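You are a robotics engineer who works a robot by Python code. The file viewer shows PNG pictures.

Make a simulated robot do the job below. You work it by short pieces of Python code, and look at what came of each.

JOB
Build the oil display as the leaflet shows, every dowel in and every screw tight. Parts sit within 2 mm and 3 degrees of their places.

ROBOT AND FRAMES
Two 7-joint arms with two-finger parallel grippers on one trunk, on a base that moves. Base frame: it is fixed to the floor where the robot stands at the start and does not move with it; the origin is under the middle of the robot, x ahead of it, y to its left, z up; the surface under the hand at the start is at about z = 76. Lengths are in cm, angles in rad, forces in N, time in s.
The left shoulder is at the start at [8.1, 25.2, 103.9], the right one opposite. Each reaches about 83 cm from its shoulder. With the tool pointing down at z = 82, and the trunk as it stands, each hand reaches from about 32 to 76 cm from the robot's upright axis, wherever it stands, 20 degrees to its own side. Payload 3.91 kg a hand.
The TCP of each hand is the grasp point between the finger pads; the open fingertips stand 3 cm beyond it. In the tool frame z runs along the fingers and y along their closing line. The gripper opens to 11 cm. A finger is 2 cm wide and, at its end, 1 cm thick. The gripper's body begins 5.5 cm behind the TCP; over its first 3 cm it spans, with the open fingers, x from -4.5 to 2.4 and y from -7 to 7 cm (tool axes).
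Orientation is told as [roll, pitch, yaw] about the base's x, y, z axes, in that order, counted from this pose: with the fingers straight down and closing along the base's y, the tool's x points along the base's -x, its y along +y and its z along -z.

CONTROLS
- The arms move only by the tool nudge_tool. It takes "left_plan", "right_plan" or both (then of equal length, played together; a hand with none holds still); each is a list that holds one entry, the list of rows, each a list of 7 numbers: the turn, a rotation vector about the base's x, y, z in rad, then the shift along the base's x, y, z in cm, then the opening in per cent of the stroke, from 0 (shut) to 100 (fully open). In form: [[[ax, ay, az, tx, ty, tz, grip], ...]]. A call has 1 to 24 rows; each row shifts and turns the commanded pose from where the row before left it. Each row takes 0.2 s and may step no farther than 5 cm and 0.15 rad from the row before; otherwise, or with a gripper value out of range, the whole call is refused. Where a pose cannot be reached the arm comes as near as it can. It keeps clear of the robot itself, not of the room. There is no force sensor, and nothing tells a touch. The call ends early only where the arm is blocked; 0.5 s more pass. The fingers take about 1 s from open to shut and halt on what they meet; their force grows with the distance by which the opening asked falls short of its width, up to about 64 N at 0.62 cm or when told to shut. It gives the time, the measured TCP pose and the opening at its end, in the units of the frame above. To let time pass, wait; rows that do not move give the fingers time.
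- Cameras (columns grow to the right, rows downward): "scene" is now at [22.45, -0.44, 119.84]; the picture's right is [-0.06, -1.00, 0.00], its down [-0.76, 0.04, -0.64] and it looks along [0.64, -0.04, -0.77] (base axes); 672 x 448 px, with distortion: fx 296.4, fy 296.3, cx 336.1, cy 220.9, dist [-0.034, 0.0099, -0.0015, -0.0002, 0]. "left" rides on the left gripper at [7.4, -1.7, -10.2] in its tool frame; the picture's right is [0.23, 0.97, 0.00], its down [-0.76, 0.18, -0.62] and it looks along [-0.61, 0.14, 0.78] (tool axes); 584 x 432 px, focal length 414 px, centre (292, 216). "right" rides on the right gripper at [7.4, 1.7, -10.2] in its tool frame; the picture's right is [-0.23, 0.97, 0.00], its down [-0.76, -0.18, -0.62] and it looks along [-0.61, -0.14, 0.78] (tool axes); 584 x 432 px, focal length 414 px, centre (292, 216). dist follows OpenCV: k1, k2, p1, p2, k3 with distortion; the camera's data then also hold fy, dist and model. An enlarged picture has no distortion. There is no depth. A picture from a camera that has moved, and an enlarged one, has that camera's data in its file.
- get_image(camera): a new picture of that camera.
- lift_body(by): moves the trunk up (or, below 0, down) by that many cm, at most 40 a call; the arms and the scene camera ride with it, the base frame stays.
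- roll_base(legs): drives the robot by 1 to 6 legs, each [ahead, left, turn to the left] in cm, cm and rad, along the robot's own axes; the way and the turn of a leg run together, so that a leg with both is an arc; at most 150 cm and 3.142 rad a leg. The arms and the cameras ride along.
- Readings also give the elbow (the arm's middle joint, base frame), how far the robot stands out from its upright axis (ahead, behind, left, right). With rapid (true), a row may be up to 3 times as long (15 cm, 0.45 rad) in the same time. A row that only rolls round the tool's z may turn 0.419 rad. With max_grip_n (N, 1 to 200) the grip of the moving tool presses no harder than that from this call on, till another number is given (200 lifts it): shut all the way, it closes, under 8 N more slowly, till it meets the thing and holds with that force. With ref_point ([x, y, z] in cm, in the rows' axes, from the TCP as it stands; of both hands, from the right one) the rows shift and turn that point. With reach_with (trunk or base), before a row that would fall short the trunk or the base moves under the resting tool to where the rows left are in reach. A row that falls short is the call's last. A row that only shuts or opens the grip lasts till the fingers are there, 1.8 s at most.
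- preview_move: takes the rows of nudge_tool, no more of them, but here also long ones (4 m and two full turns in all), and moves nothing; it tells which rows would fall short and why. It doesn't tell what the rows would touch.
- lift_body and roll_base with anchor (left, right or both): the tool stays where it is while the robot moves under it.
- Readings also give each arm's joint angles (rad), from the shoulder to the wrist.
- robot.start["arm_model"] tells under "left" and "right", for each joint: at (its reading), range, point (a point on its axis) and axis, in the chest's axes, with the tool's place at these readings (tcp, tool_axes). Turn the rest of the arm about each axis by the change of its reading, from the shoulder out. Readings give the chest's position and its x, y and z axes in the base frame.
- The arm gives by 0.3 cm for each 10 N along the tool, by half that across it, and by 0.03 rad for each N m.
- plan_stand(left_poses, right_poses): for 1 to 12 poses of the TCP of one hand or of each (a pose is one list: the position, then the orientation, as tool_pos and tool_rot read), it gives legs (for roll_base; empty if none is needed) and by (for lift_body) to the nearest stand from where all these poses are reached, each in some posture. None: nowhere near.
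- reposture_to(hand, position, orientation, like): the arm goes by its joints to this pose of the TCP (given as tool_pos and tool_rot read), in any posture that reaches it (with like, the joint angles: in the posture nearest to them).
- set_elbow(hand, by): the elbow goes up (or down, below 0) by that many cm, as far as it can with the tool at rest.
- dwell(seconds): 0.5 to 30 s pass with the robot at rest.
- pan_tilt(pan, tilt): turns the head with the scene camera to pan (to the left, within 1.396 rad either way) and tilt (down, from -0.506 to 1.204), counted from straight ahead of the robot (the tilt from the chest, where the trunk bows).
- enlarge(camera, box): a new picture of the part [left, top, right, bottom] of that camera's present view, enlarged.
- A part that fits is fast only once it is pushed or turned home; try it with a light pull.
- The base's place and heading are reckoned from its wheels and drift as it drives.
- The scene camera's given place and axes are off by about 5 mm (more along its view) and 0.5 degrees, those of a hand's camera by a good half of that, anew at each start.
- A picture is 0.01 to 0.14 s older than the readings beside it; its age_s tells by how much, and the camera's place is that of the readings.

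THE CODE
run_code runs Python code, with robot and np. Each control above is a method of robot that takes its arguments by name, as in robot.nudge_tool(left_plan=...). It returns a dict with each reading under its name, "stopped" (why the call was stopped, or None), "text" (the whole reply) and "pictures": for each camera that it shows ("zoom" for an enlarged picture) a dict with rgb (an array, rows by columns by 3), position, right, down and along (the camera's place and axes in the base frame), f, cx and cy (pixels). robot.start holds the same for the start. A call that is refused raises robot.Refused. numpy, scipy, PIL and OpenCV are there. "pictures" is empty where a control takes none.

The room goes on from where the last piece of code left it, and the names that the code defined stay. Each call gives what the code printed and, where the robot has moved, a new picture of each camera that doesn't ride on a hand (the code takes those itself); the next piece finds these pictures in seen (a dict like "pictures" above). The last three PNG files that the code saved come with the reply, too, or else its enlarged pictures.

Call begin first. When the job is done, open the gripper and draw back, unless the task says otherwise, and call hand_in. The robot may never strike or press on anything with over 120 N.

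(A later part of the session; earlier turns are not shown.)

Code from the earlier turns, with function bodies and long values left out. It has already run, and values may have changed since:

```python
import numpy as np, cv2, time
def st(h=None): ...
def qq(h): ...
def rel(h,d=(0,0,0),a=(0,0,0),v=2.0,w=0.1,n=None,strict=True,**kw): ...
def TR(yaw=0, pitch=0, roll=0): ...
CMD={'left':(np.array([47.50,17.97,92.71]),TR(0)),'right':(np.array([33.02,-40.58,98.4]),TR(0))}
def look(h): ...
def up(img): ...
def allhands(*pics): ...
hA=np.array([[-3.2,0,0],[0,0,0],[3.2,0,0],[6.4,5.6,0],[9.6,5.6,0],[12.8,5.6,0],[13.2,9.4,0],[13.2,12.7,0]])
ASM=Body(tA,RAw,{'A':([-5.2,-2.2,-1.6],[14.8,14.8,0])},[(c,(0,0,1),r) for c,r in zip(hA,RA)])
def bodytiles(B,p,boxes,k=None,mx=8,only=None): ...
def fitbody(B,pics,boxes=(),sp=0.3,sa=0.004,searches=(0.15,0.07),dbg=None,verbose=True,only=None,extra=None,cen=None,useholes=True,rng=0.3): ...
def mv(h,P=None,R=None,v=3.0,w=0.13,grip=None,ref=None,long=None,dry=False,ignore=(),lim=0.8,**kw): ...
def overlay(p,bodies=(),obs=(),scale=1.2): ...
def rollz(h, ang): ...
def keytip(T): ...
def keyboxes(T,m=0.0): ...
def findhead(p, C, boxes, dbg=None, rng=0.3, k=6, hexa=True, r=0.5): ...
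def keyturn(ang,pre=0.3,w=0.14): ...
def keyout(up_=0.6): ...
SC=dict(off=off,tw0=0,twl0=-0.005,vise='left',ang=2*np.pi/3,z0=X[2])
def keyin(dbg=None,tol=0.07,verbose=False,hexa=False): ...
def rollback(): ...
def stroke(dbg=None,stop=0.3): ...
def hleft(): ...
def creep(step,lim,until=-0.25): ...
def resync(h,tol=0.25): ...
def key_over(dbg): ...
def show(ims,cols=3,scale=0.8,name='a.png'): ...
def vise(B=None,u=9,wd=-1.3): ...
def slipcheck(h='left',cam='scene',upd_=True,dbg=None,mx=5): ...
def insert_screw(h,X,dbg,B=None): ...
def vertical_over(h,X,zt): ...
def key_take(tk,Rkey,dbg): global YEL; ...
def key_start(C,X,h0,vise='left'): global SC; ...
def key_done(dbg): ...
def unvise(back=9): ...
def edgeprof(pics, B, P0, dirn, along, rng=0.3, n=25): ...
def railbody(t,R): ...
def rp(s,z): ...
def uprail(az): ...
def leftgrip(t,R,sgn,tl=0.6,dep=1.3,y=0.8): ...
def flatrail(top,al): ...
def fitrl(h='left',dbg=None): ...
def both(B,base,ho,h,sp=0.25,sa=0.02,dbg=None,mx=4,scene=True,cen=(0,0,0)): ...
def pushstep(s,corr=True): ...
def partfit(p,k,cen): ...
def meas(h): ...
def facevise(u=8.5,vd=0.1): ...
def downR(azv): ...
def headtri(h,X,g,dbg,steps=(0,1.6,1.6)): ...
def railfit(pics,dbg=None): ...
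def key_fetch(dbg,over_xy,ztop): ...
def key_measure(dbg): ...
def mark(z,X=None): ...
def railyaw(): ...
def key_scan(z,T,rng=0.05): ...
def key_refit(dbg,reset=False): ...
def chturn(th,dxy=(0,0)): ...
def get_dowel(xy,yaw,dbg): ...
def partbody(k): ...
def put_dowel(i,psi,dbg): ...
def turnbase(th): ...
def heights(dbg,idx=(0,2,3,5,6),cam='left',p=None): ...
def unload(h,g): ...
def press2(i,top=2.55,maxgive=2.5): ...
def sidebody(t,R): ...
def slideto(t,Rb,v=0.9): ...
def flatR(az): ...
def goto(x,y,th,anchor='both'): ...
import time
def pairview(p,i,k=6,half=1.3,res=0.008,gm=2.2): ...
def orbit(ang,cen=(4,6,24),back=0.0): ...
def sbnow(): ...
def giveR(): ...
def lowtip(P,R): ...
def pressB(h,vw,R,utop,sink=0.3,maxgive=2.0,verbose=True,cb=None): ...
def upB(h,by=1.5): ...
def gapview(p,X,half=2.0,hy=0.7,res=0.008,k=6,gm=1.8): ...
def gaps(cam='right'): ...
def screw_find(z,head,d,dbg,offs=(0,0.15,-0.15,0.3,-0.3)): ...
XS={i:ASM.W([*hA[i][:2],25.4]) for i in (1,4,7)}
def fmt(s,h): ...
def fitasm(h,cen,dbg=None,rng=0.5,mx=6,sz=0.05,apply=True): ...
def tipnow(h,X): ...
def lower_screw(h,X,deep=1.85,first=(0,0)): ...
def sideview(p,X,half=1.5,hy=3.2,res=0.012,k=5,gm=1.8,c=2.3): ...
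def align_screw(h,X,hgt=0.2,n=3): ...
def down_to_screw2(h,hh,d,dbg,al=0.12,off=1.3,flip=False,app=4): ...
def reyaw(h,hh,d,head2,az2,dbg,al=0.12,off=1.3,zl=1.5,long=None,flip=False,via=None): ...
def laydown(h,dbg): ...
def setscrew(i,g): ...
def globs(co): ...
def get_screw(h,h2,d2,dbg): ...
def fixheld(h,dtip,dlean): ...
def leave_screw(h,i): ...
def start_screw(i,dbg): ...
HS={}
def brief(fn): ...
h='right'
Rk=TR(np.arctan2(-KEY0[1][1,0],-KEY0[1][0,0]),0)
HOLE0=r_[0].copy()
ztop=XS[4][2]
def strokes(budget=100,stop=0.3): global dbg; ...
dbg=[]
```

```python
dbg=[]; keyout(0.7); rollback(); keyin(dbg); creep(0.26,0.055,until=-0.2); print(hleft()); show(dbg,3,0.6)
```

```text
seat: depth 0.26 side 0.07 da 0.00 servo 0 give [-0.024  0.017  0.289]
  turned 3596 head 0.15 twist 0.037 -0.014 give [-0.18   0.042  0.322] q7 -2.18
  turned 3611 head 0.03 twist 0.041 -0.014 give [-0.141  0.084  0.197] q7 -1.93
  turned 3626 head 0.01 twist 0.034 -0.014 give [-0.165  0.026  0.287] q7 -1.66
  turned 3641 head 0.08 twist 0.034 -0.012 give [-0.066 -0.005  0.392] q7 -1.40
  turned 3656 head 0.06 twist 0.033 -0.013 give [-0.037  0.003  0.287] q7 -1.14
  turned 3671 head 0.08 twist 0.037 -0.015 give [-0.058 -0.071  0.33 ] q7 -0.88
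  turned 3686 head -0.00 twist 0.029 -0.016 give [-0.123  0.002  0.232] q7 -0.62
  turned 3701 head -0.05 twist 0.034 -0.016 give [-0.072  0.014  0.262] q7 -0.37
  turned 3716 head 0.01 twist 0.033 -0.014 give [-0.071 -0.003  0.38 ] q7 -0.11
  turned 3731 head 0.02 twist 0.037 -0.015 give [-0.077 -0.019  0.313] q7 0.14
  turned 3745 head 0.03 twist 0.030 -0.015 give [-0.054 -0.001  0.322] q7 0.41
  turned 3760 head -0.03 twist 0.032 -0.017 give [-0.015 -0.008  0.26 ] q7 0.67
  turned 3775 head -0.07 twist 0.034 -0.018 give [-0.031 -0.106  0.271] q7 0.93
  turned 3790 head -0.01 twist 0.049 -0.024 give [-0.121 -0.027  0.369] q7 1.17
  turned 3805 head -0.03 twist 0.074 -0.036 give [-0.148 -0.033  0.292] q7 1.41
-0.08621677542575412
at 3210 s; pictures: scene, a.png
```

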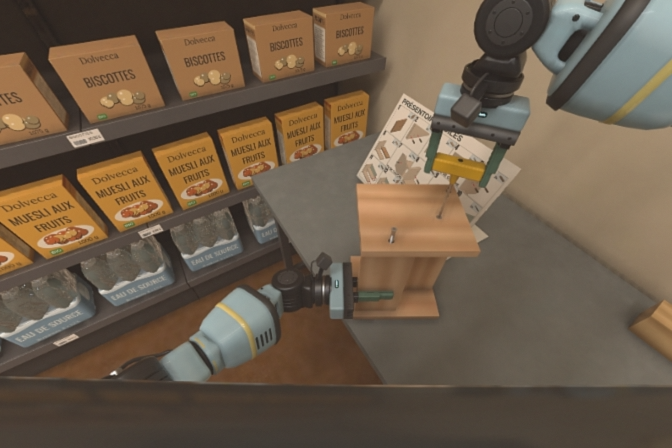

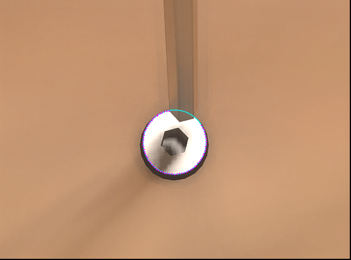

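```python
dbg=[]; creep(0.052,0.096,until=hleft()-0.04); print(hleft())
```

```text
turned 3808 head -0.05 twist 0.082 -0.039 give [-0.106 -0.107  0.281] q7 1.45
  turned 3811 head -0.05 twist 0.091 -0.041 give [-0.133 -0.039  0.308] q7 1.49
  turned 3814 head -0.06 twist 0.085 -0.046 give [-0.182 -0.089  0.285] q7 1.55
  turned 3817 head -0.07 twist 0.098 -0.048 give [-0.194 -0.153  0.293] q7 1.59
-0.09614833678179524
at 3212 s; pictures: scene
```

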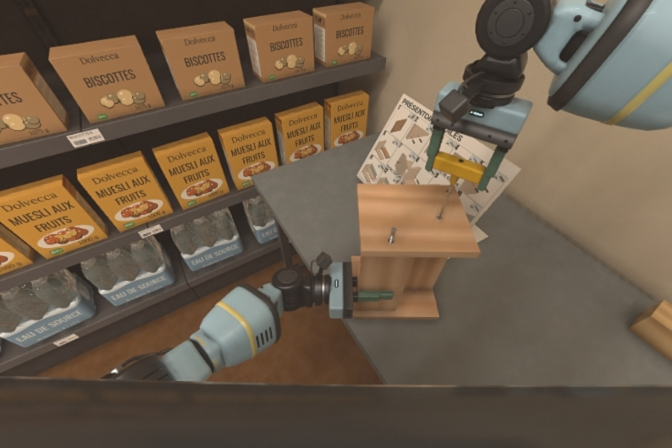

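```python
dbg=[]; key_done(dbg); setscrew(4,0)
mv(h,CMD[h][0]+[0,0,5]); mv(h,[52,15,ztop+19],TR(1.0,0)); resync(h)
key_refit(dbg)
p=look(h); bb=allhands(p)+keyboxes(p['tool']); pics=bodytiles(ASM,p,bb,mx=6); 
t,Rn=fitbody(ASM,pics,bb,sp=(0.4,0.4,0.05),sa=(0.002,0.002,0.03),cen=XS[1],rng=0.8)
if fitbody.q>0.8:
    ASM.t,ASM.R=t,Rn
    for i in (1,4,7): XS[i]=ASM.W([*hA[i][:2],25.4])
print(XS); dbg.append(overlay(p,[ASM])); show(dbg,3,0.9)
```

```text
left twist -0.0185421369669637 right -0.0025723767937864458
  resync right [ 0.041 -0.203 -0.848] [-0.006  0.002  0.013]
  scan [(np.float64(0.146), np.float64(0.009)), (np.float64(0.144), np.float64(0.01)), (np.float64(0.142), np.float64(0.004)), (np.float64(0.141), np.float64(0.001)), (np.float64(0.139), np.float64(0.003)), (np.float64(0.138), np.float64(0.002))]
key in hand [ 0.041  0.053 -0.23 ] [ 0.001 -0.019 -0.016] tip [-0.2    0.036 12.768] q 0.96
fitbody segs 2 holes 1 med 0.0021 inl 0.97 x [-0.001 -0.    -0.008  0.264 -0.172 -0.065] sd [0.008 0.014 0.021]
{1: array([ 44.493,  12.096, 102.97 ]), 4: array([ 55.6  ,  11.707, 102.972]), 7: array([ 62.434,  15.79 , 102.969])}
at 3217 s; pictures: scene, a.png
```

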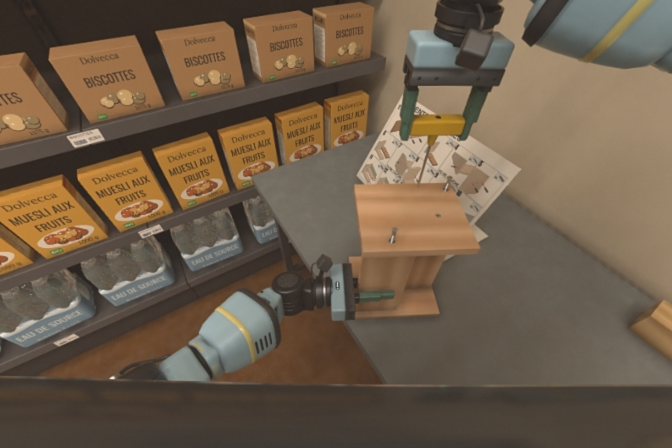

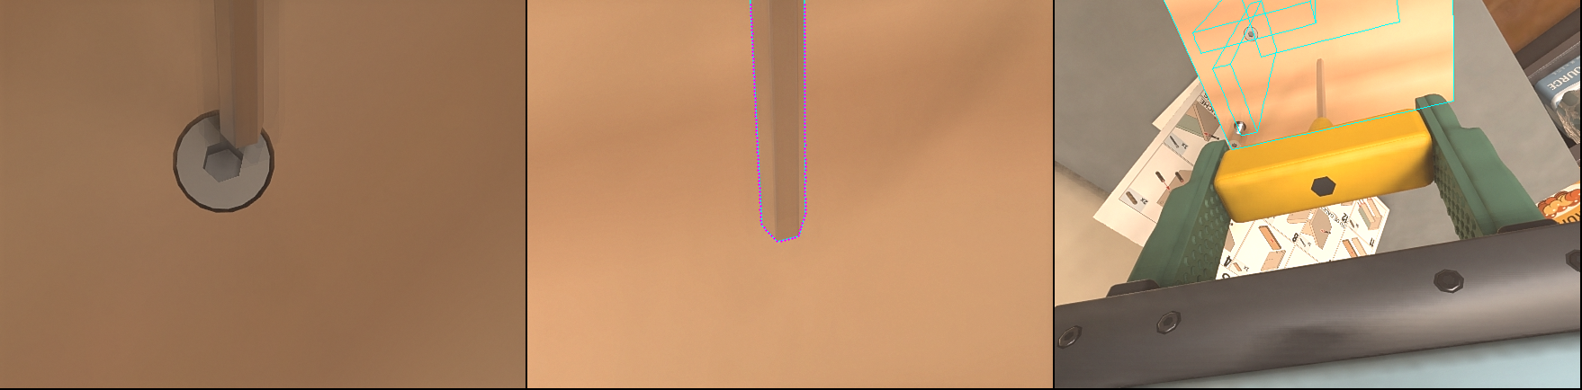

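```python
dbg=[]; t_=time.time()
X2=np.r_[XS[1][:2],HS[1][0][2]]; h0=HS[1][1][2]-HS[1][0][2]; C=X2+[0,0,h0]; print(h0)
key_start(C,X2,h0)
try:
    keyin(dbg,hexa=True); keyturn(2.85-qq(h)[6]); stroke(dbg)
finally: show(dbg[:6],3,0.8); st(h); print(hleft(),time.time()-t_)
```

```text
3.0817352035494707
  seat: depth 0.31 side 0.02 da -0.11 servo 1 give [-0.009 -0.     0.244]
  turned  305 head 2.78 twist 0.012 -0.005 give [-0.024 -0.038  0.263] q7 2.72
  seat: depth 0.22 side 0.01 da 0.00 servo 0 give [-0.031 -0.096  0.33 ]
  turned  607 head 2.59 twist 0.019 -0.004 give [-0.059 -0.065  0.281] q7 2.72
right [44.52, 11.95, 118.09] [0.0, 0.02, -0.552] gap 7.52 q [2.25, 0.475, -1.831, 1.775, 2.005, -1.452, 2.724] elb [60.18, -15.22, 138.95]
2.5757030533027736 199.06815695762634
at 3251 s; pictures: scene, a.png
```

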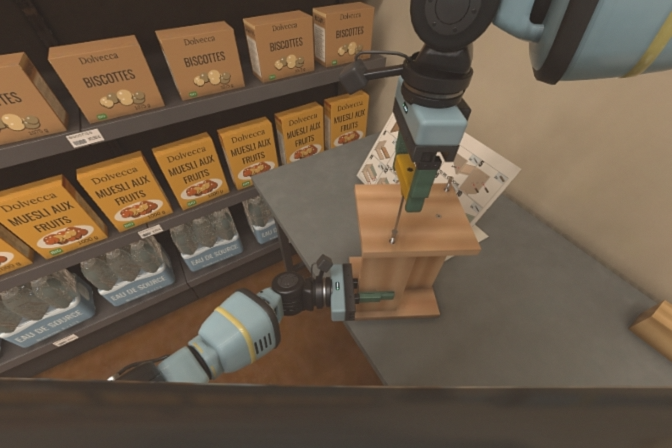

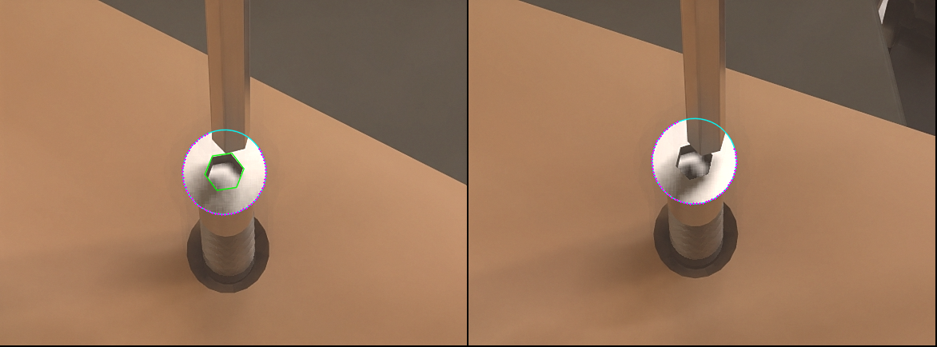

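```python
strokes(120)
```

```text
seat: depth 0.31 side 0.01 da 0.00 servo 3 give [-0.021  0.054  0.24 ]
  turned  910 head 2.32 twist 0.021 -0.007 give [-0.136  0.019  0.295] q7 2.71
  seat: depth 0.33 side 0.02 da 0.00 servo 2 give [-0.058 -0.051  0.217]
  turned 1213 head 2.07 twist 0.020 -0.005 give [-0.092  0.01   0.329] q7 2.73
left 2.07 wall 152 05:37 [ 2.23  0.47 -1.83  1.78  1.98 -1.45  2.73]
at 3284 s; pictures: scene, a.png
```

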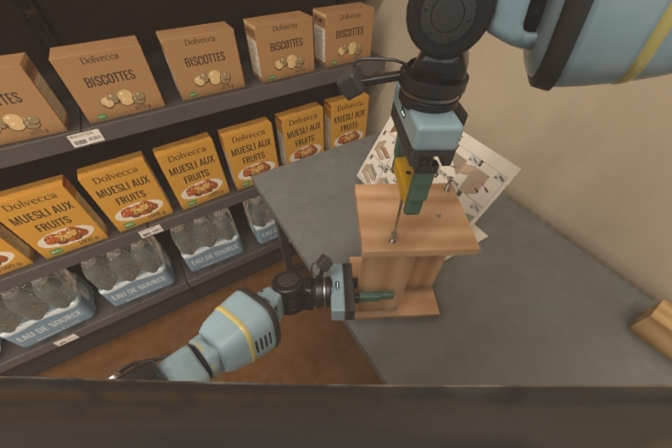

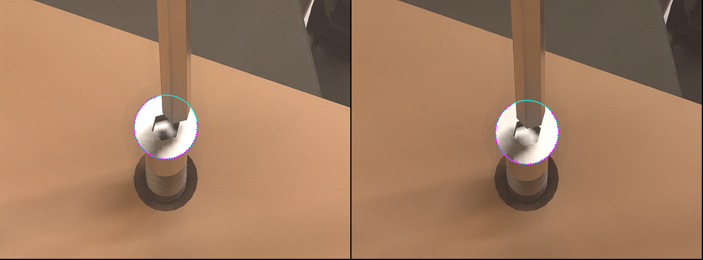

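```python
strokes(120)
```

```text
seat: depth 0.39 side 0.04 da 0.00 servo 1 give [-0.006 -0.06   0.159]
  turned 1516 head 1.80 twist 0.018 -0.007 give [-0.085 -0.1    0.372] q7 2.75
  seat: depth 0.29 side 0.01 da 0.00 servo 0 give [ 0.02  -0.01   0.256]
  turned 1819 head 1.53 twist 0.025 -0.009 give [0.056 0.046 0.277] q7 2.72
left 1.57 wall 159 05:39 [ 2.22  0.48 -1.83  1.78  1.98 -1.44  2.72]
at 3315 s; pictures: scene, a.png
```

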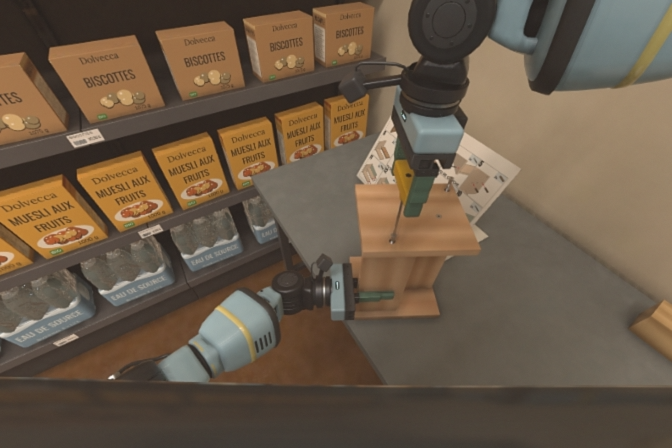

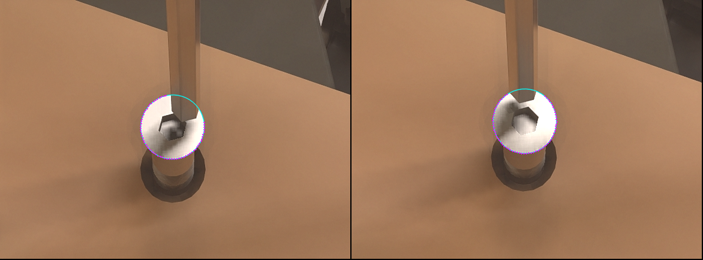

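```python
strokes(120)
```

```text
seat: depth 0.28 side 0.01 da 0.00 servo 0 give [ 0.01  -0.013  0.271]
  turned 2122 head 1.32 twist 0.026 -0.008 give [-0.009  0.073  0.323] q7 2.75
  seat: depth 0.31 side 0.00 da 0.00 servo 3 give [ 0.067 -0.087  0.239]
  turned 2426 head 1.06 twist 0.033 -0.009 give [ 0.056 -0.005  0.302] q7 2.72
left 1.06 wall 162 05:42 [ 2.2   0.48 -1.84  1.79  1.97 -1.43  2.72]
at 3347 s; pictures: scene, a.png
```

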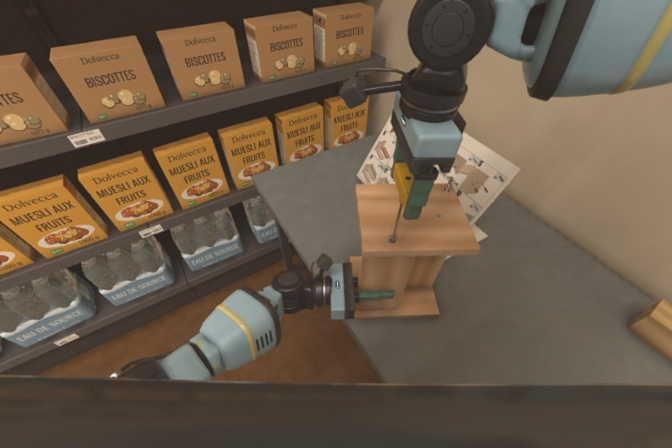

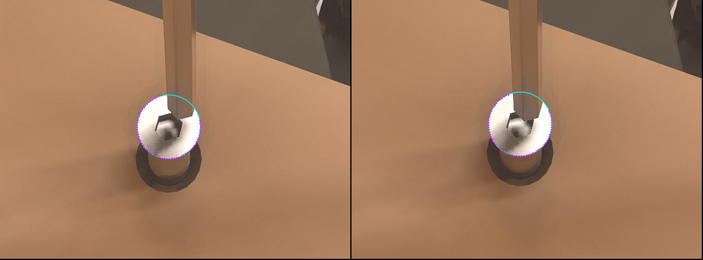

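```python
strokes(120)
```

```text
seat: depth 0.31 side 0.00 da 0.00 servo 0 give [-0.045 -0.061  0.244]
  turned 2730 head 0.84 twist 0.039 -0.017 give [-0.137 -0.043  0.341] q7 2.73
  seat: depth 0.31 side 0.01 da 0.00 servo 0 give [ 0.052 -0.046  0.238]
  turned 3035 head 0.55 twist 0.032 -0.018 give [0.048 0.045 0.274] q7 2.75
left 0.55 wall 160 05:45 [ 2.09  0.5  -1.7   1.79  1.89 -1.53  2.75]
at 3377 s; pictures: scene, a.png
```

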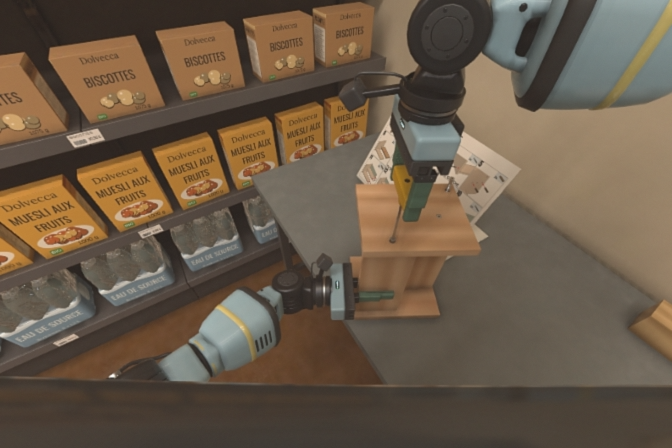

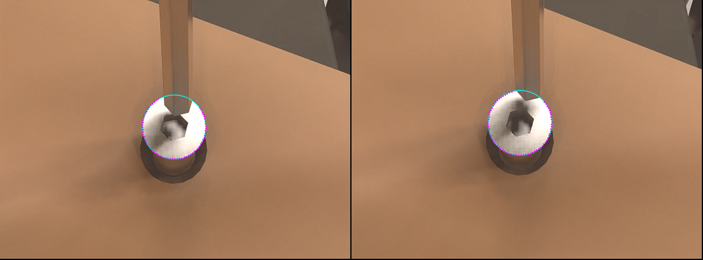

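```python
dbg=[]; stroke(dbg,stop=0.3); stroke(dbg,stop=0.1); show(dbg,3,0.6); print(hleft())
```

```text
seat: depth 0.29 side 0.01 da 0.00 servo 0 give [ 0.092 -0.043  0.256]
  turned 3338 head 0.34 twist 0.037 -0.017 give [-0.056 -0.123  0.335] q7 2.72
  seat: depth 0.30 side 0.01 da 0.00 servo 1 give [-0.025 -0.044  0.254]
  turned 3578 head 0.11 twist 0.035 -0.024 give [-0.185 -0.001  0.271] q7 1.61
0.09999999999999964
at 3407 s; pictures: scene, a.png
```

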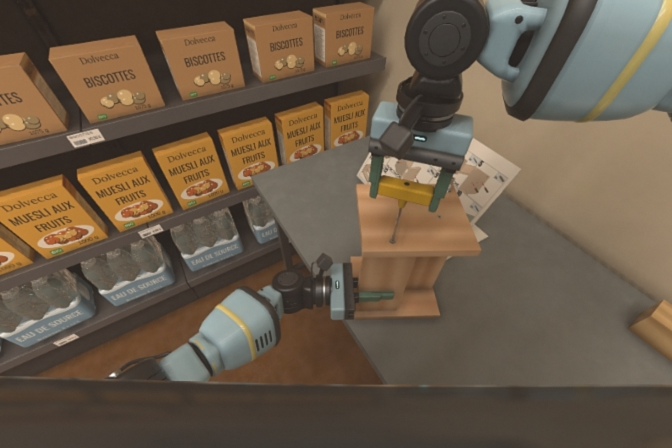

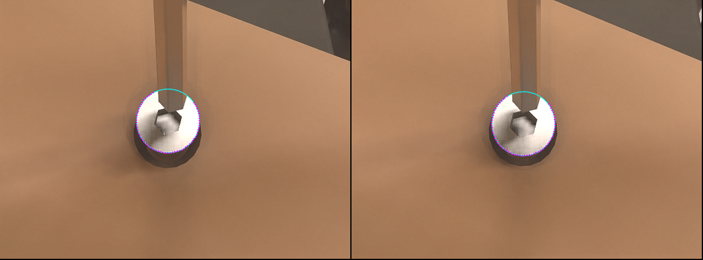

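```python
dbg=[]; keyout(0.7); rollback(); keyin(dbg); creep(0.26,0.055,until=-0.2); print(hleft()); show(dbg,3,0.6)
```

```text
seat: depth 0.35 side 0.00 da 0.00 servo 0 give [-0.031 -0.063  0.196]
  turned 3593 head 0.07 twist 0.041 -0.012 give [-0.129 -0.108  0.323] q7 -2.37
  turned 3608 head 0.07 twist 0.038 -0.012 give [-0.033 -0.094  0.312] q7 -2.11
  turned 3623 head 0.14 twist 0.039 -0.017 give [-0.167 -0.074  0.379] q7 -1.85
  turned 3638 head 0.04 twist 0.041 -0.017 give [-0.129 -0.148  0.213] q7 -1.59
  turned 3652 head 0.05 twist 0.039 -0.019 give [-0.144  0.092  0.32 ] q7 -1.33
  turned 3667 head -0.01 twist 0.037 -0.019 give [-0.221 -0.037  0.254] q7 -1.07
  turned 3682 head 0.01 twist 0.033 -0.021 give [-0.109 -0.024  0.336] q7 -0.81
  turned 3697 head 0.04 twist 0.038 -0.021 give [-0.143 -0.005  0.338] q7 -0.56
  turned 3712 head -0.02 twist 0.040 -0.020 give [-0.14  -0.018  0.261] q7 -0.31
  turned 3727 head -0.04 twist 0.041 -0.020 give [-0.075  0.054  0.292] q7 -0.06
  turned 3742 head -0.05 twist 0.044 -0.022 give [-0.097 -0.007  0.303] q7 0.20
  turned 3757 head -0.05 twist 0.038 -0.023 give [-0.131 -0.043  0.306] q7 0.46
  turned 3772 head -0.05 twist 0.040 -0.025 give [-0.205 -0.008  0.317] q7 0.71
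  turned 3787 head -0.02 twist 0.046 -0.026 give [-0.137 -0.085  0.345] q7 0.96
  turned 3801 head -0.12 twist 0.070 -0.043 give [-0.231 -0.114  0.207] q7 1.20
-0.08621677542575412
at 3425 s; pictures: scene, a.png
```

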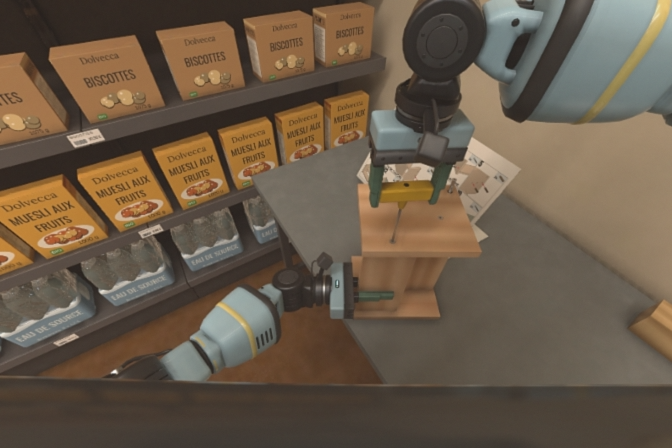

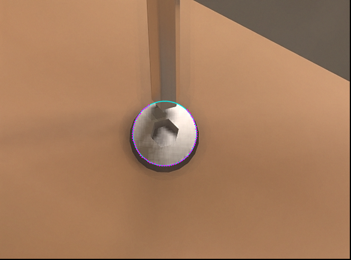

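```python
dbg=[]; creep(0.052,0.096,until=hleft()-0.03); print(hleft())
key_done(dbg); setscrew(1,0)
def key_remeasure(dbg,cen):
    mv(h,CMD[h][0]+[0,0,5]); mv(h,[52,15,ztop+19],TR(1.0,0)); resync(h)
    key_refit(dbg)
    p=look(h); bb=allhands(p)+keyboxes(p['tool']); pics=bodytiles(ASM,p,bb,mx=6)
    t,Rn=fitbody(ASM,pics,bb,sp=(0.4,0.4,0.05),sa=(0.002,0.002,0.03),cen=cen,rng=0.8)
    if fitbody.q>0.8:
        ASM.t,ASM.R=t,Rn
        for i in (1,4,7): XS[i]=ASM.W([*hA[i][:2],25.4])
    print(XS); dbg.append(overlay(p,[ASM]))
key_remeasure(dbg,XS[7]); show(dbg,3,0.9)
```

```text
turned 3804 head -0.10 twist 0.081 -0.050 give [-0.161 -0.11   0.322] q7 1.23
  turned 3807 head -0.09 twist 0.082 -0.052 give [-0.197 -0.122  0.318] q7 1.28
  turned 3810 head -0.06 twist 0.090 -0.057 give [-0.213 -0.164  0.328] q7 1.32
  turned 3813 head -0.10 twist 0.094 -0.062 give [-0.269 -0.073  0.265] q7 1.38
  turned 3816 head -0.07 twist 0.088 -0.068 give [-0.234  0.007  0.331] q7 1.43
  turned 3819 head -0.04 twist 0.104 -0.072 give [-0.268 -0.058  0.329] q7 1.47
-0.10111411745981647
left twist -0.012589225330368534 right 0.006530850513765181
  resync right [ 0.067  0.188 -0.919] [0.003 0.002 0.009]
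  scan [(np.float64(0.246), np.float64(-0.001)), (np.float64(0.222), np.float64(-0.002)), (np.float64(0.219), np.float64(0.0)), (np.float64(0.175), np.float64(0.001)), (np.float64(0.163), np.float64(-0.003)), (np.float64(0.15), np.float64(0.002))]
key in hand [ 0.014  0.048 -0.254] [ 0.002 -0.018 -0.004] tip [-0.221  0.028 12.744] q 0.96
fitbody segs 2 holes 1 med 0.0015 inl 1.00 x [ 0.     0.    -0.004  0.15  -0.218  0.093] sd [0.007 0.009 0.015]
{1: array([ 44.628,  11.952, 103.068]), 4: array([ 55.733,  11.517, 103.067]), 7: array([ 62.584,  15.571, 103.063])}
at 3432 s; pictures: scene, a.png
```

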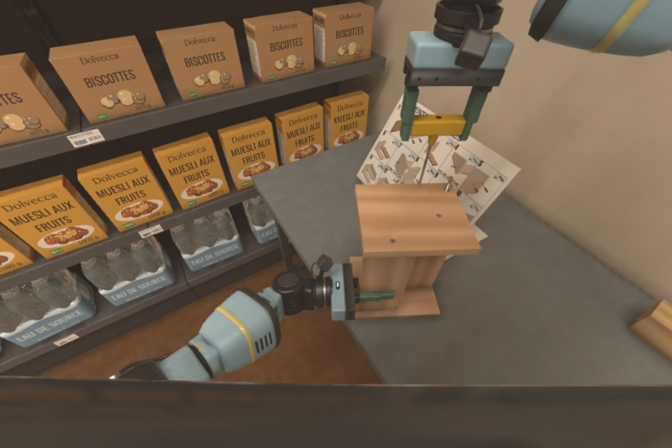

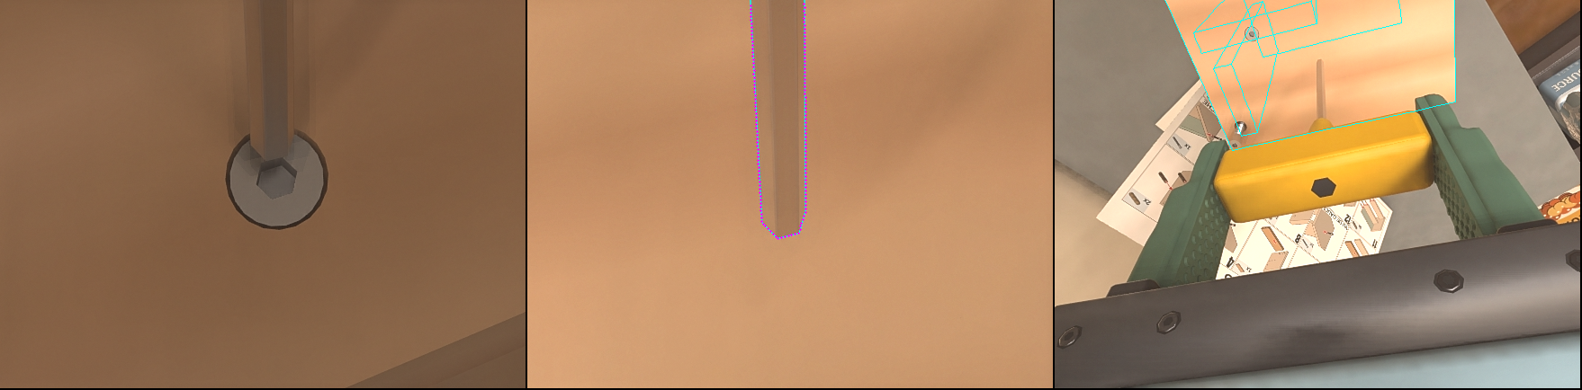

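```python
dbg=[]; t_=time.time()
X2=np.r_[XS[7][:2],HS[7][0][2]]; h0=HS[7][1][2]-HS[7][0][2]; C=X2+[0,0,h0]; print(h0)
key_start(C,X2,h0)
try:
    keyin(dbg,hexa=True); keyturn(2.85-qq(h)[6]); stroke(dbg)
finally: show(dbg[:6],3,0.8); st(h); print(hleft(),time.time()-t_)
```

```text
3.1431818071880855
  seat: depth 0.27 side 0.00 da -0.11 servo 1 give [ 0.05  -0.081  0.284]
  turned  305 head 2.92 twist 0.007 -0.002 give [ 0.011 -0.133  0.296] q7 2.82
  seat: depth 0.43 side 0.05 da 0.00 servo 1 give [ 0.183 -0.067  0.122]
  turned  606 head 2.57 twist 0.002 -0.003 give [ 0.118 -0.018  0.301] q7 2.83
right [62.59, 15.48, 117.97] [0.003, 0.014, -1.162] gap 7.52 q [2.028, 0.55, -1.677, 1.26, 1.789, -1.669, 2.826] elb [62.67, -15.12, 133.19]
2.637913623199545 176.9867639541626
at 3464 s; pictures: scene, a.png
```

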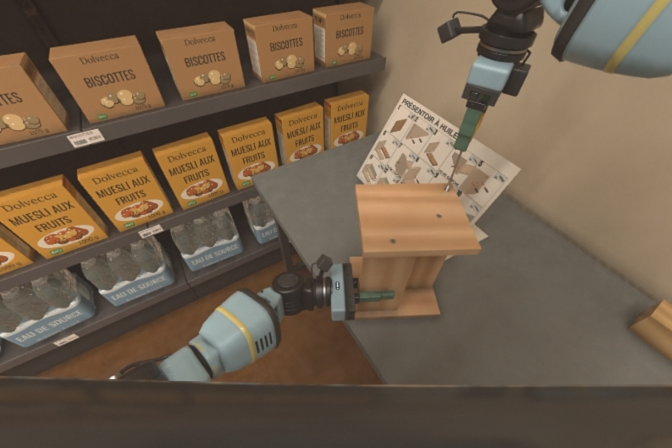

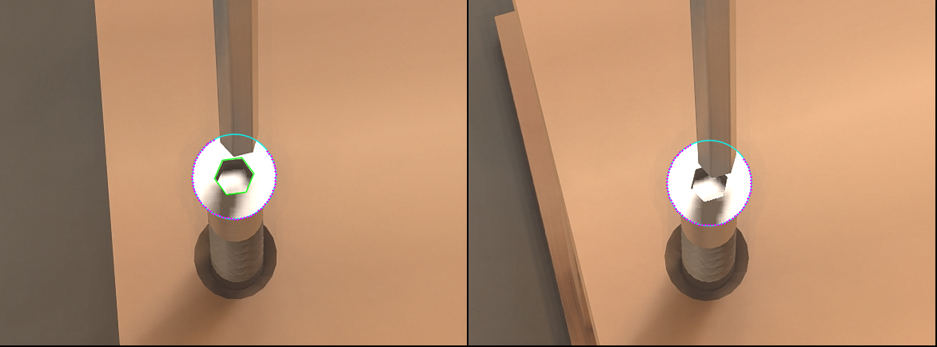

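```python
strokes(120)
```

```text
seat: depth 0.27 side 0.00 da 0.00 servo 0 give [ 0.016 -0.08   0.282]
  turned  907 head 2.40 twist 0.017 -0.005 give [-0.007 -0.245  0.351] q7 2.82
  seat: depth 0.28 side 0.01 da 0.00 servo 0 give [ 0.129 -0.082  0.266]
  turned 1210 head 2.21 twist 0.015 -0.006 give [-0.03  -0.098  0.343] q7 2.83
left 2.13 wall 146 05:57 [ 1.98  0.56 -1.61  1.28  1.74 -1.69  2.83]
at 3494 s; pictures: scene, a.png
```

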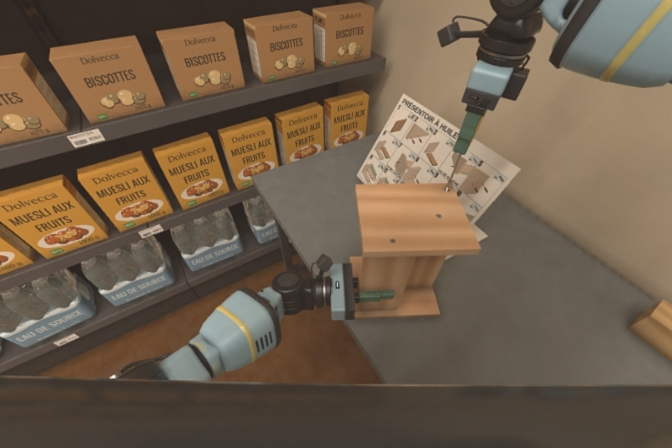

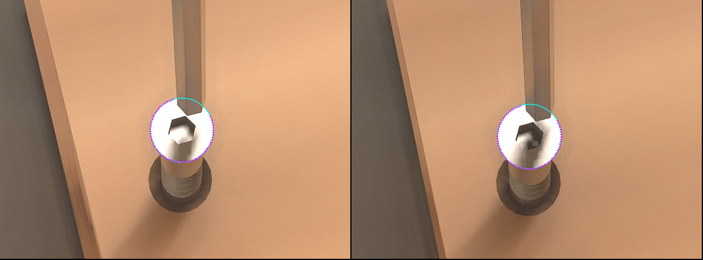

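```python
strokes(120)
```

```text
seat: depth 0.42 side 0.03 da 0.00 servo 0 give [-0.064 -0.045  0.134]
  turned 1512 head 1.83 twist 0.003 -0.006 give [0.045 0.015 0.272] q7 2.82
  seat: depth 0.26 side 0.02 da 0.00 servo 4 give [-0.021  0.063  0.287]
  turned 1814 head 1.68 twist 0.031 -0.006 give [-0.036 -0.005  0.363] q7 2.81
left 1.63 wall 167 06:00 [ 1.94  0.56 -1.55  1.28  1.69 -1.71  2.82]
at 3526 s; pictures: scene, a.png
```

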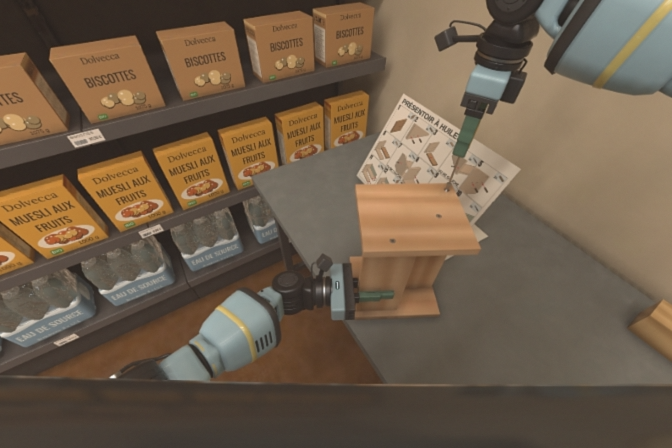

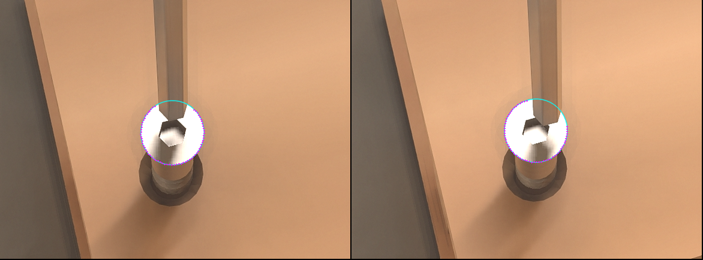

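```python
strokes(120)
```

```text
seat: depth 0.34 side 0.01 da 0.00 servo 0 give [-0.045 -0.053  0.214]
  turned 2118 head 1.35 twist 0.024 -0.010 give [-0.126 -0.119  0.264] q7 2.82
  seat: depth 0.23 side 0.04 da 0.00 servo 0 give [-0.009 -0.004  0.324]
  turned 2421 head 1.15 twist 0.028 -0.011 give [-0.069  0.071  0.277] q7 2.81
left 1.13 wall 151 06:03 [ 1.89  0.56 -1.49  1.29  1.65 -1.74  2.82]
at 3557 s; pictures: scene, a.png
```

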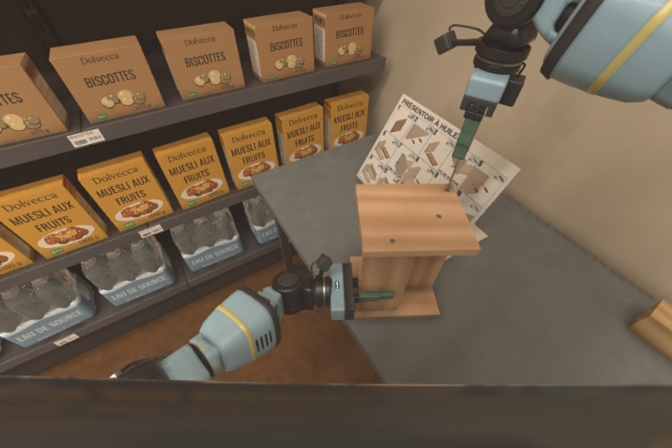

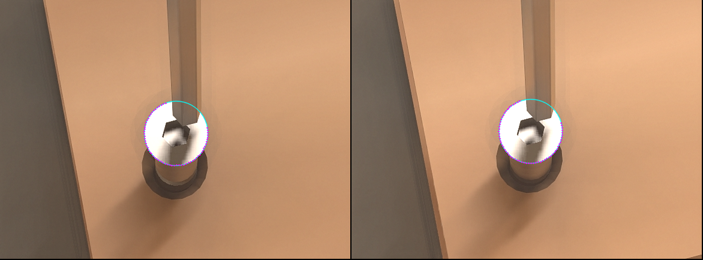

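```python
strokes(120)
```

```text
seat: depth 0.23 side 0.04 da 0.00 servo 0 give [-0.033 -0.088  0.319]
  turned 2725 head 0.85 twist 0.034 -0.011 give [-0.118 -0.04   0.183] q7 2.81
  seat: depth 0.27 side 0.04 da 0.00 servo 0 give [ 0.058 -0.011  0.279]
  turned 3030 head 0.66 twist 0.026 -0.012 give [-0.019  0.002  0.33 ] q7 2.82
left 0.62 wall 160 06:06 [ 1.87  0.56 -1.45  1.29  1.62 -1.76  2.82]
at 3588 s; pictures: scene, a.png
```

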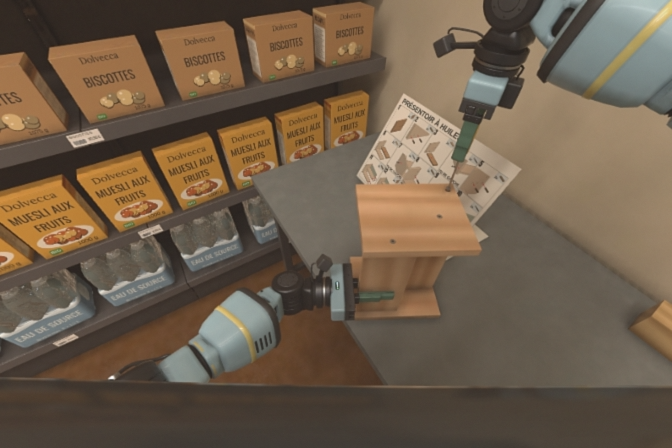

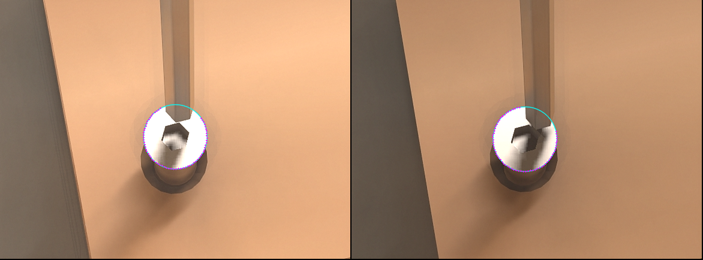

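```python
dbg=[]; stroke(dbg,stop=0.3); stroke(dbg,stop=0.12); show(dbg,3,0.6); print(hleft())
```

```text
seat: depth 0.26 side 0.04 da 0.00 servo 1 give [-0.109 -0.077  0.294]
  turned 3333 head 0.39 twist 0.032 -0.013 give [-0.095 -0.004  0.243] q7 2.81
  seat: depth 0.26 side 0.04 da 0.00 servo 0 give [0.046 0.086 0.29 ]
  turned 3628 head 0.16 twist 0.038 -0.015 give [-0.057 -0.014  0.271] q7 2.65
0.12000000000000055
at 3619 s; pictures: scene, a.png
```

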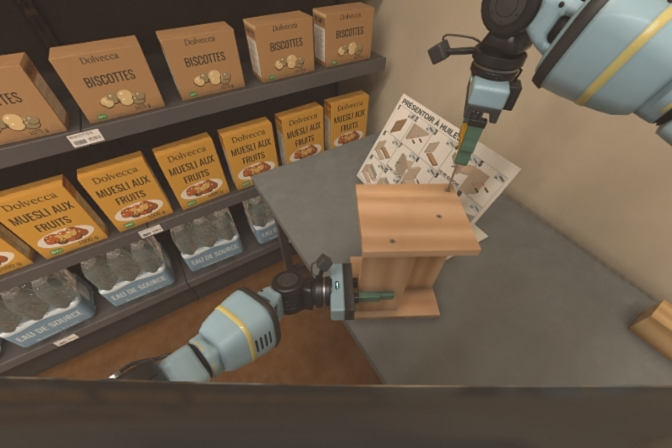

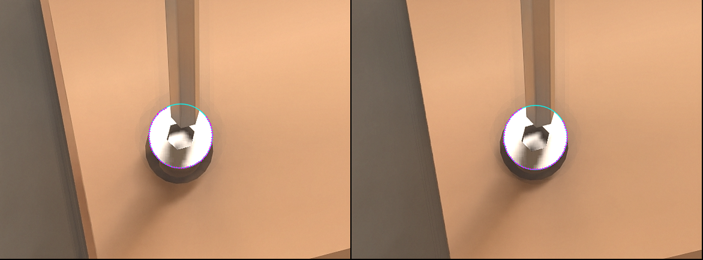

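```python
dbg=[]; keyout(0.7); rollback(); keyin(dbg); creep(0.26,0.055,until=-0.2); print(hleft()); show(dbg,3,0.6)
```

```text
seat: depth 0.29 side 0.04 da 0.00 servo 0 give [-0.062  0.063  0.263]
  turned 3643 head 0.12 twist 0.041 -0.011 give [-0.163  0.097  0.256] q7 -2.42
  turned 3658 head 0.08 twist 0.042 -0.011 give [-0.192  0.094  0.273] q7 -2.16
  turned 3672 head 0.08 twist 0.038 -0.011 give [-0.133  0.     0.312] q7 -1.90
  turned 3687 head 0.09 twist 0.043 -0.012 give [-0.129  0.03   0.326] q7 -1.64
  turned 3702 head 0.05 twist 0.039 -0.013 give [-0.194  0.005  0.275] q7 -1.38
  turned 3717 head 0.06 twist 0.040 -0.013 give [-0.088 -0.054  0.322] q7 -1.12
  turned 3732 head 0.08 twist 0.040 -0.014 give [-0.098 -0.01   0.328] q7 -0.87
  turned 3747 head 0.03 twist 0.042 -0.015 give [-0.097 -0.024  0.264] q7 -0.61
  turned 3762 head 0.01 twist 0.042 -0.015 give [-0.208 -0.016  0.291] q7 -0.35
  turned 3777 head 0.06 twist 0.039 -0.015 give [-0.132 -0.121  0.364] q7 -0.09
  turned 3792 head -0.00 twist 0.043 -0.016 give [-0.196 -0.166  0.247] q7 0.17
  turned 3806 head 0.01 twist 0.041 -0.018 give [-0.132 -0.153  0.323] q7 0.42
  turned 3821 head 0.03 twist 0.041 -0.018 give [-0.103 -0.114  0.338] q7 0.69
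  turned 3836 head -0.02 twist 0.042 -0.018 give [-0.076 -0.134  0.257] q7 0.94
  turned 3851 head -0.05 twist 0.047 -0.020 give [-0.086 -0.132  0.282] q7 1.20
  turned 3866 head -0.07 twist 0.068 -0.025 give [-0.198 -0.113  0.289] q7 1.44
-0.07863122712080539
at 3639 s; pictures: scene, a.png
```

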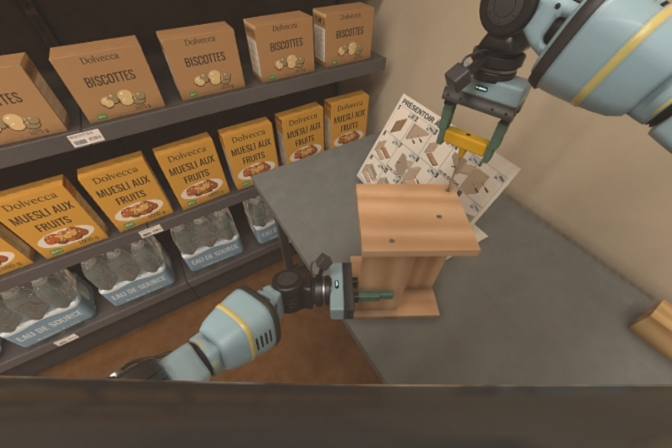

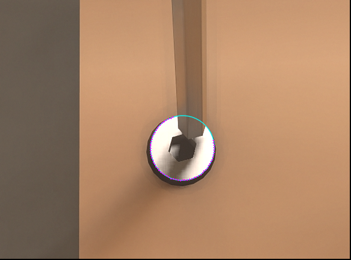

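```python
dbg=[]; creep(0.052,0.098,until=hleft()-0.03); print(hleft())
key_done(dbg); setscrew(7,0)
key_remeasure(dbg,XS[4]); show(dbg,3,0.9)
```

```text
turned 3869 head -0.05 twist 0.078 -0.026 give [-0.186 -0.137  0.324] q7 1.49
  turned 3872 head -0.05 twist 0.085 -0.030 give [-0.207 -0.145  0.306] q7 1.53
  turned 3875 head -0.06 twist 0.088 -0.031 give [-0.16  -0.122  0.295] q7 1.58
  turned 3878 head -0.04 twist 0.087 -0.034 give [-0.192 -0.144  0.321] q7 1.63
  turned 3881 head -0.10 twist 0.095 -0.037 give [-0.137 -0.145  0.24 ] q7 1.67
  turned 3884 head -0.02 twist 0.106 -0.041 give [-0.073 -0.181  0.378] q7 1.71
-0.09352856915486774
left twist -0.01245030432604156 right 0.002880956935531551
  resync right [-0.083 -0.04  -1.027] [-0.002  0.002  0.006]
  scan [(np.float64(0.264), np.float64(0.002)), (np.float64(0.239), np.float64(0.003)), (np.float64(0.237), np.float64(0.001)), (np.float64(0.188), np.float64(0.0)), (np.float64(0.183), np.float64(0.004)), (np.float64(0.156), np.float64(-0.001))]
key in hand [-0.002  0.05  -0.26 ] [ 0.002 -0.02  -0.006] tip [-0.264  0.031 12.738] q 0.96
fitbody segs 3 holes 3 med 0.0019 inl 0.98 x [-0.001 -0.001  0.001 -0.016  0.082 -0.022] sd [0.007 0.005 0.011]
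{1: array([ 44.611,  12.023, 103.035]), 4: array([ 55.717,  11.599, 103.045]), 7: array([ 62.564,  15.66 , 103.045])}
at 3647 s; pictures: scene, a.png
```

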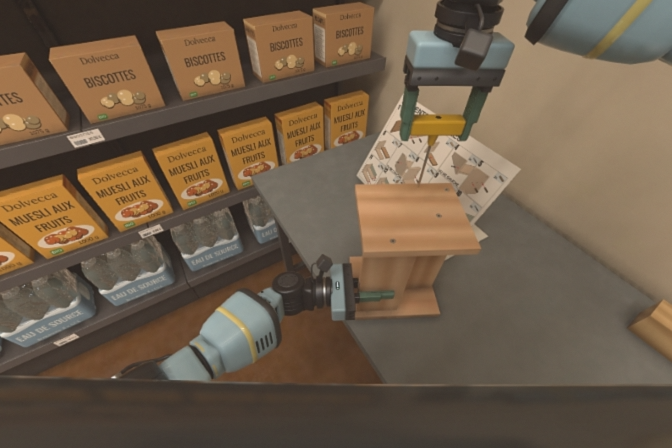

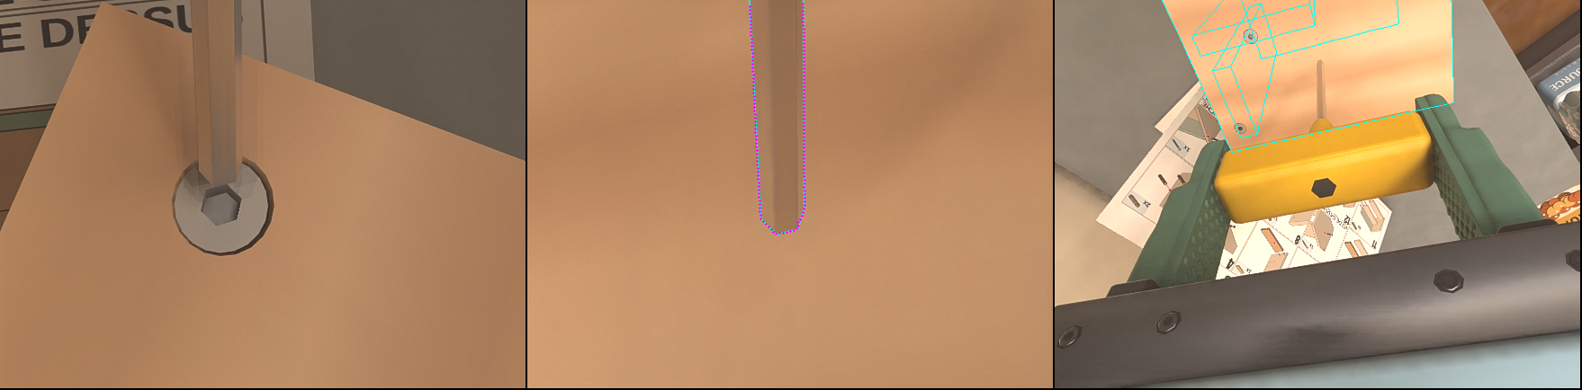

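```python
dbg=[]
X2=np.r_[XS[4][:2],HS[4][0][2]]; C=X2+[0,0,-0.04]
key_start(C,X2,-0.04)
keyin(dbg,hexa=True)
for k in range(9):
    keyturn(0.052)
    if SC['tw']>0.078: break
key_done(dbg); show(dbg,3,0.8)
```

```text
seat: depth 0.34 side 0.03 da 0.21 servo 1 give [ 0.126 -0.007  0.207]
  turned    3 head 0.00 twist 0.002 0.004 give [0.128 0.012 0.387] q7 -2.75
  turned    6 head -0.10 twist 0.002 0.003 give [-0.019 -0.013  0.201] q7 -2.69
  turned    9 head -0.04 twist 0.028 -0.003 give [-0.042 -0.047  0.364] q7 -2.66
  turned   12 head -0.06 twist 0.057 -0.018 give [-0.018  0.017  0.278] q7 -2.64
  turned   15 head -0.07 twist 0.076 -0.037 give [-0.108 -0.179  0.298] q7 -2.60
  turned   18 head -0.03 twist 0.095 -0.049 give [-0.105 -0.212  0.337] q7 -2.57
left twist -0.012656108948970499 right 0.001226217143908793
at 3659 s; pictures: scene, a.png
```

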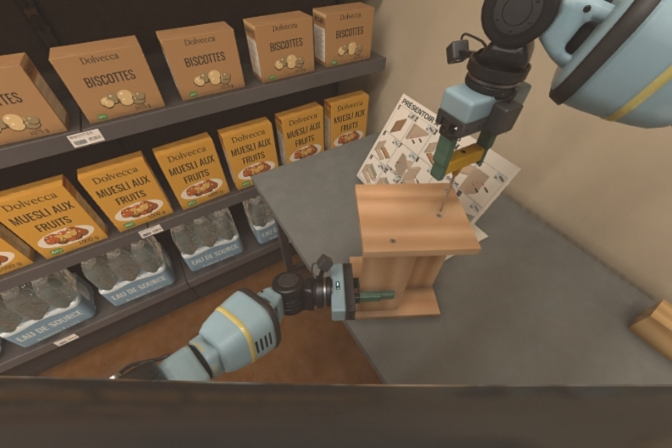

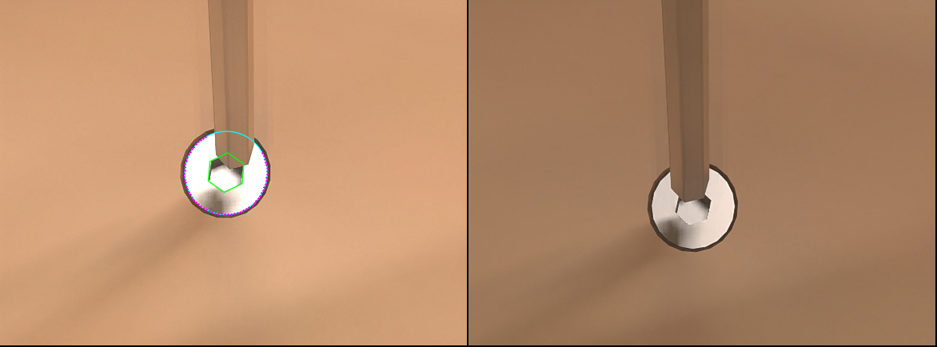

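```python
dbg=[]
rel(h,(0,0,3)); rollz(h,qq(h)[6]-0.5); resync(h)
key_remeasure(dbg,XS[4])
mv(h,[68,-6,119],TR(1.4,0)); mv(h,[72,-14,106],Rk); st(h)
key_over(dbg); st(h)
p=look(h); d_=[]; r_=findhead(p,HOLE0,keyboxes(p['tool']),d_,rng=0.6,k=5,hexa=False,r=0.54); print(r_[0],r_[2],keytip(p['tool']))
show(dbg[:1]+d_+[up(p)],3,0.8)
```

```text
resync right [-0.045 -0.307 -0.031] [-0.001 -0.002 -0.004]
  scan [(np.float64(0.265), np.float64(-0.001)), (np.float64(0.263), np.float64(0.0)), (np.float64(0.22), np.float64(-0.002)), (np.float64(0.215), np.float64(0.001)), (np.float64(0.169), np.float64(-0.003)), (np.float64(0.164), np.float64(0.002))]
key in hand [-0.007  0.049 -0.255] [ 0.002 -0.021 -0.006] tip [-0.283  0.03  12.742] q 0.96
fitbody segs 3 holes 3 med 0.0022 inl 0.98 x [ 0.    -0.     0.003  0.021 -0.028  0.043] sd [0.006 0.004 0.011]
{1: array([ 44.631,  11.967, 103.077]), 4: array([ 55.738,  11.571, 103.088]), 7: array([ 62.575,  15.65 , 103.09 ])}
right [72.1, -13.59, 105.85] [0.006, -0.003, 1.522] gap 7.52 q [1.813, 1.452, -1.648, 1.911, 1.581, -1.557, -0.108] elb [64.27, -43.55, 125.26]
  resync right [0.25  0.331 0.169] [0.002 0.001 0.   ]
right [93.75, -31.32, 98.49] [0.002, 0.003, 1.527] gap 7.52 q [1.58, 1.377, -1.655, 0.873, 1.702, -1.37, -1.089] elb [65.08, -41.56, 123.27]
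[ 93.778 -31.206  83.1  ] 1.0 [ 93.683 -31.206  85.824]
at 3676 s; pictures: scene, a.png
```

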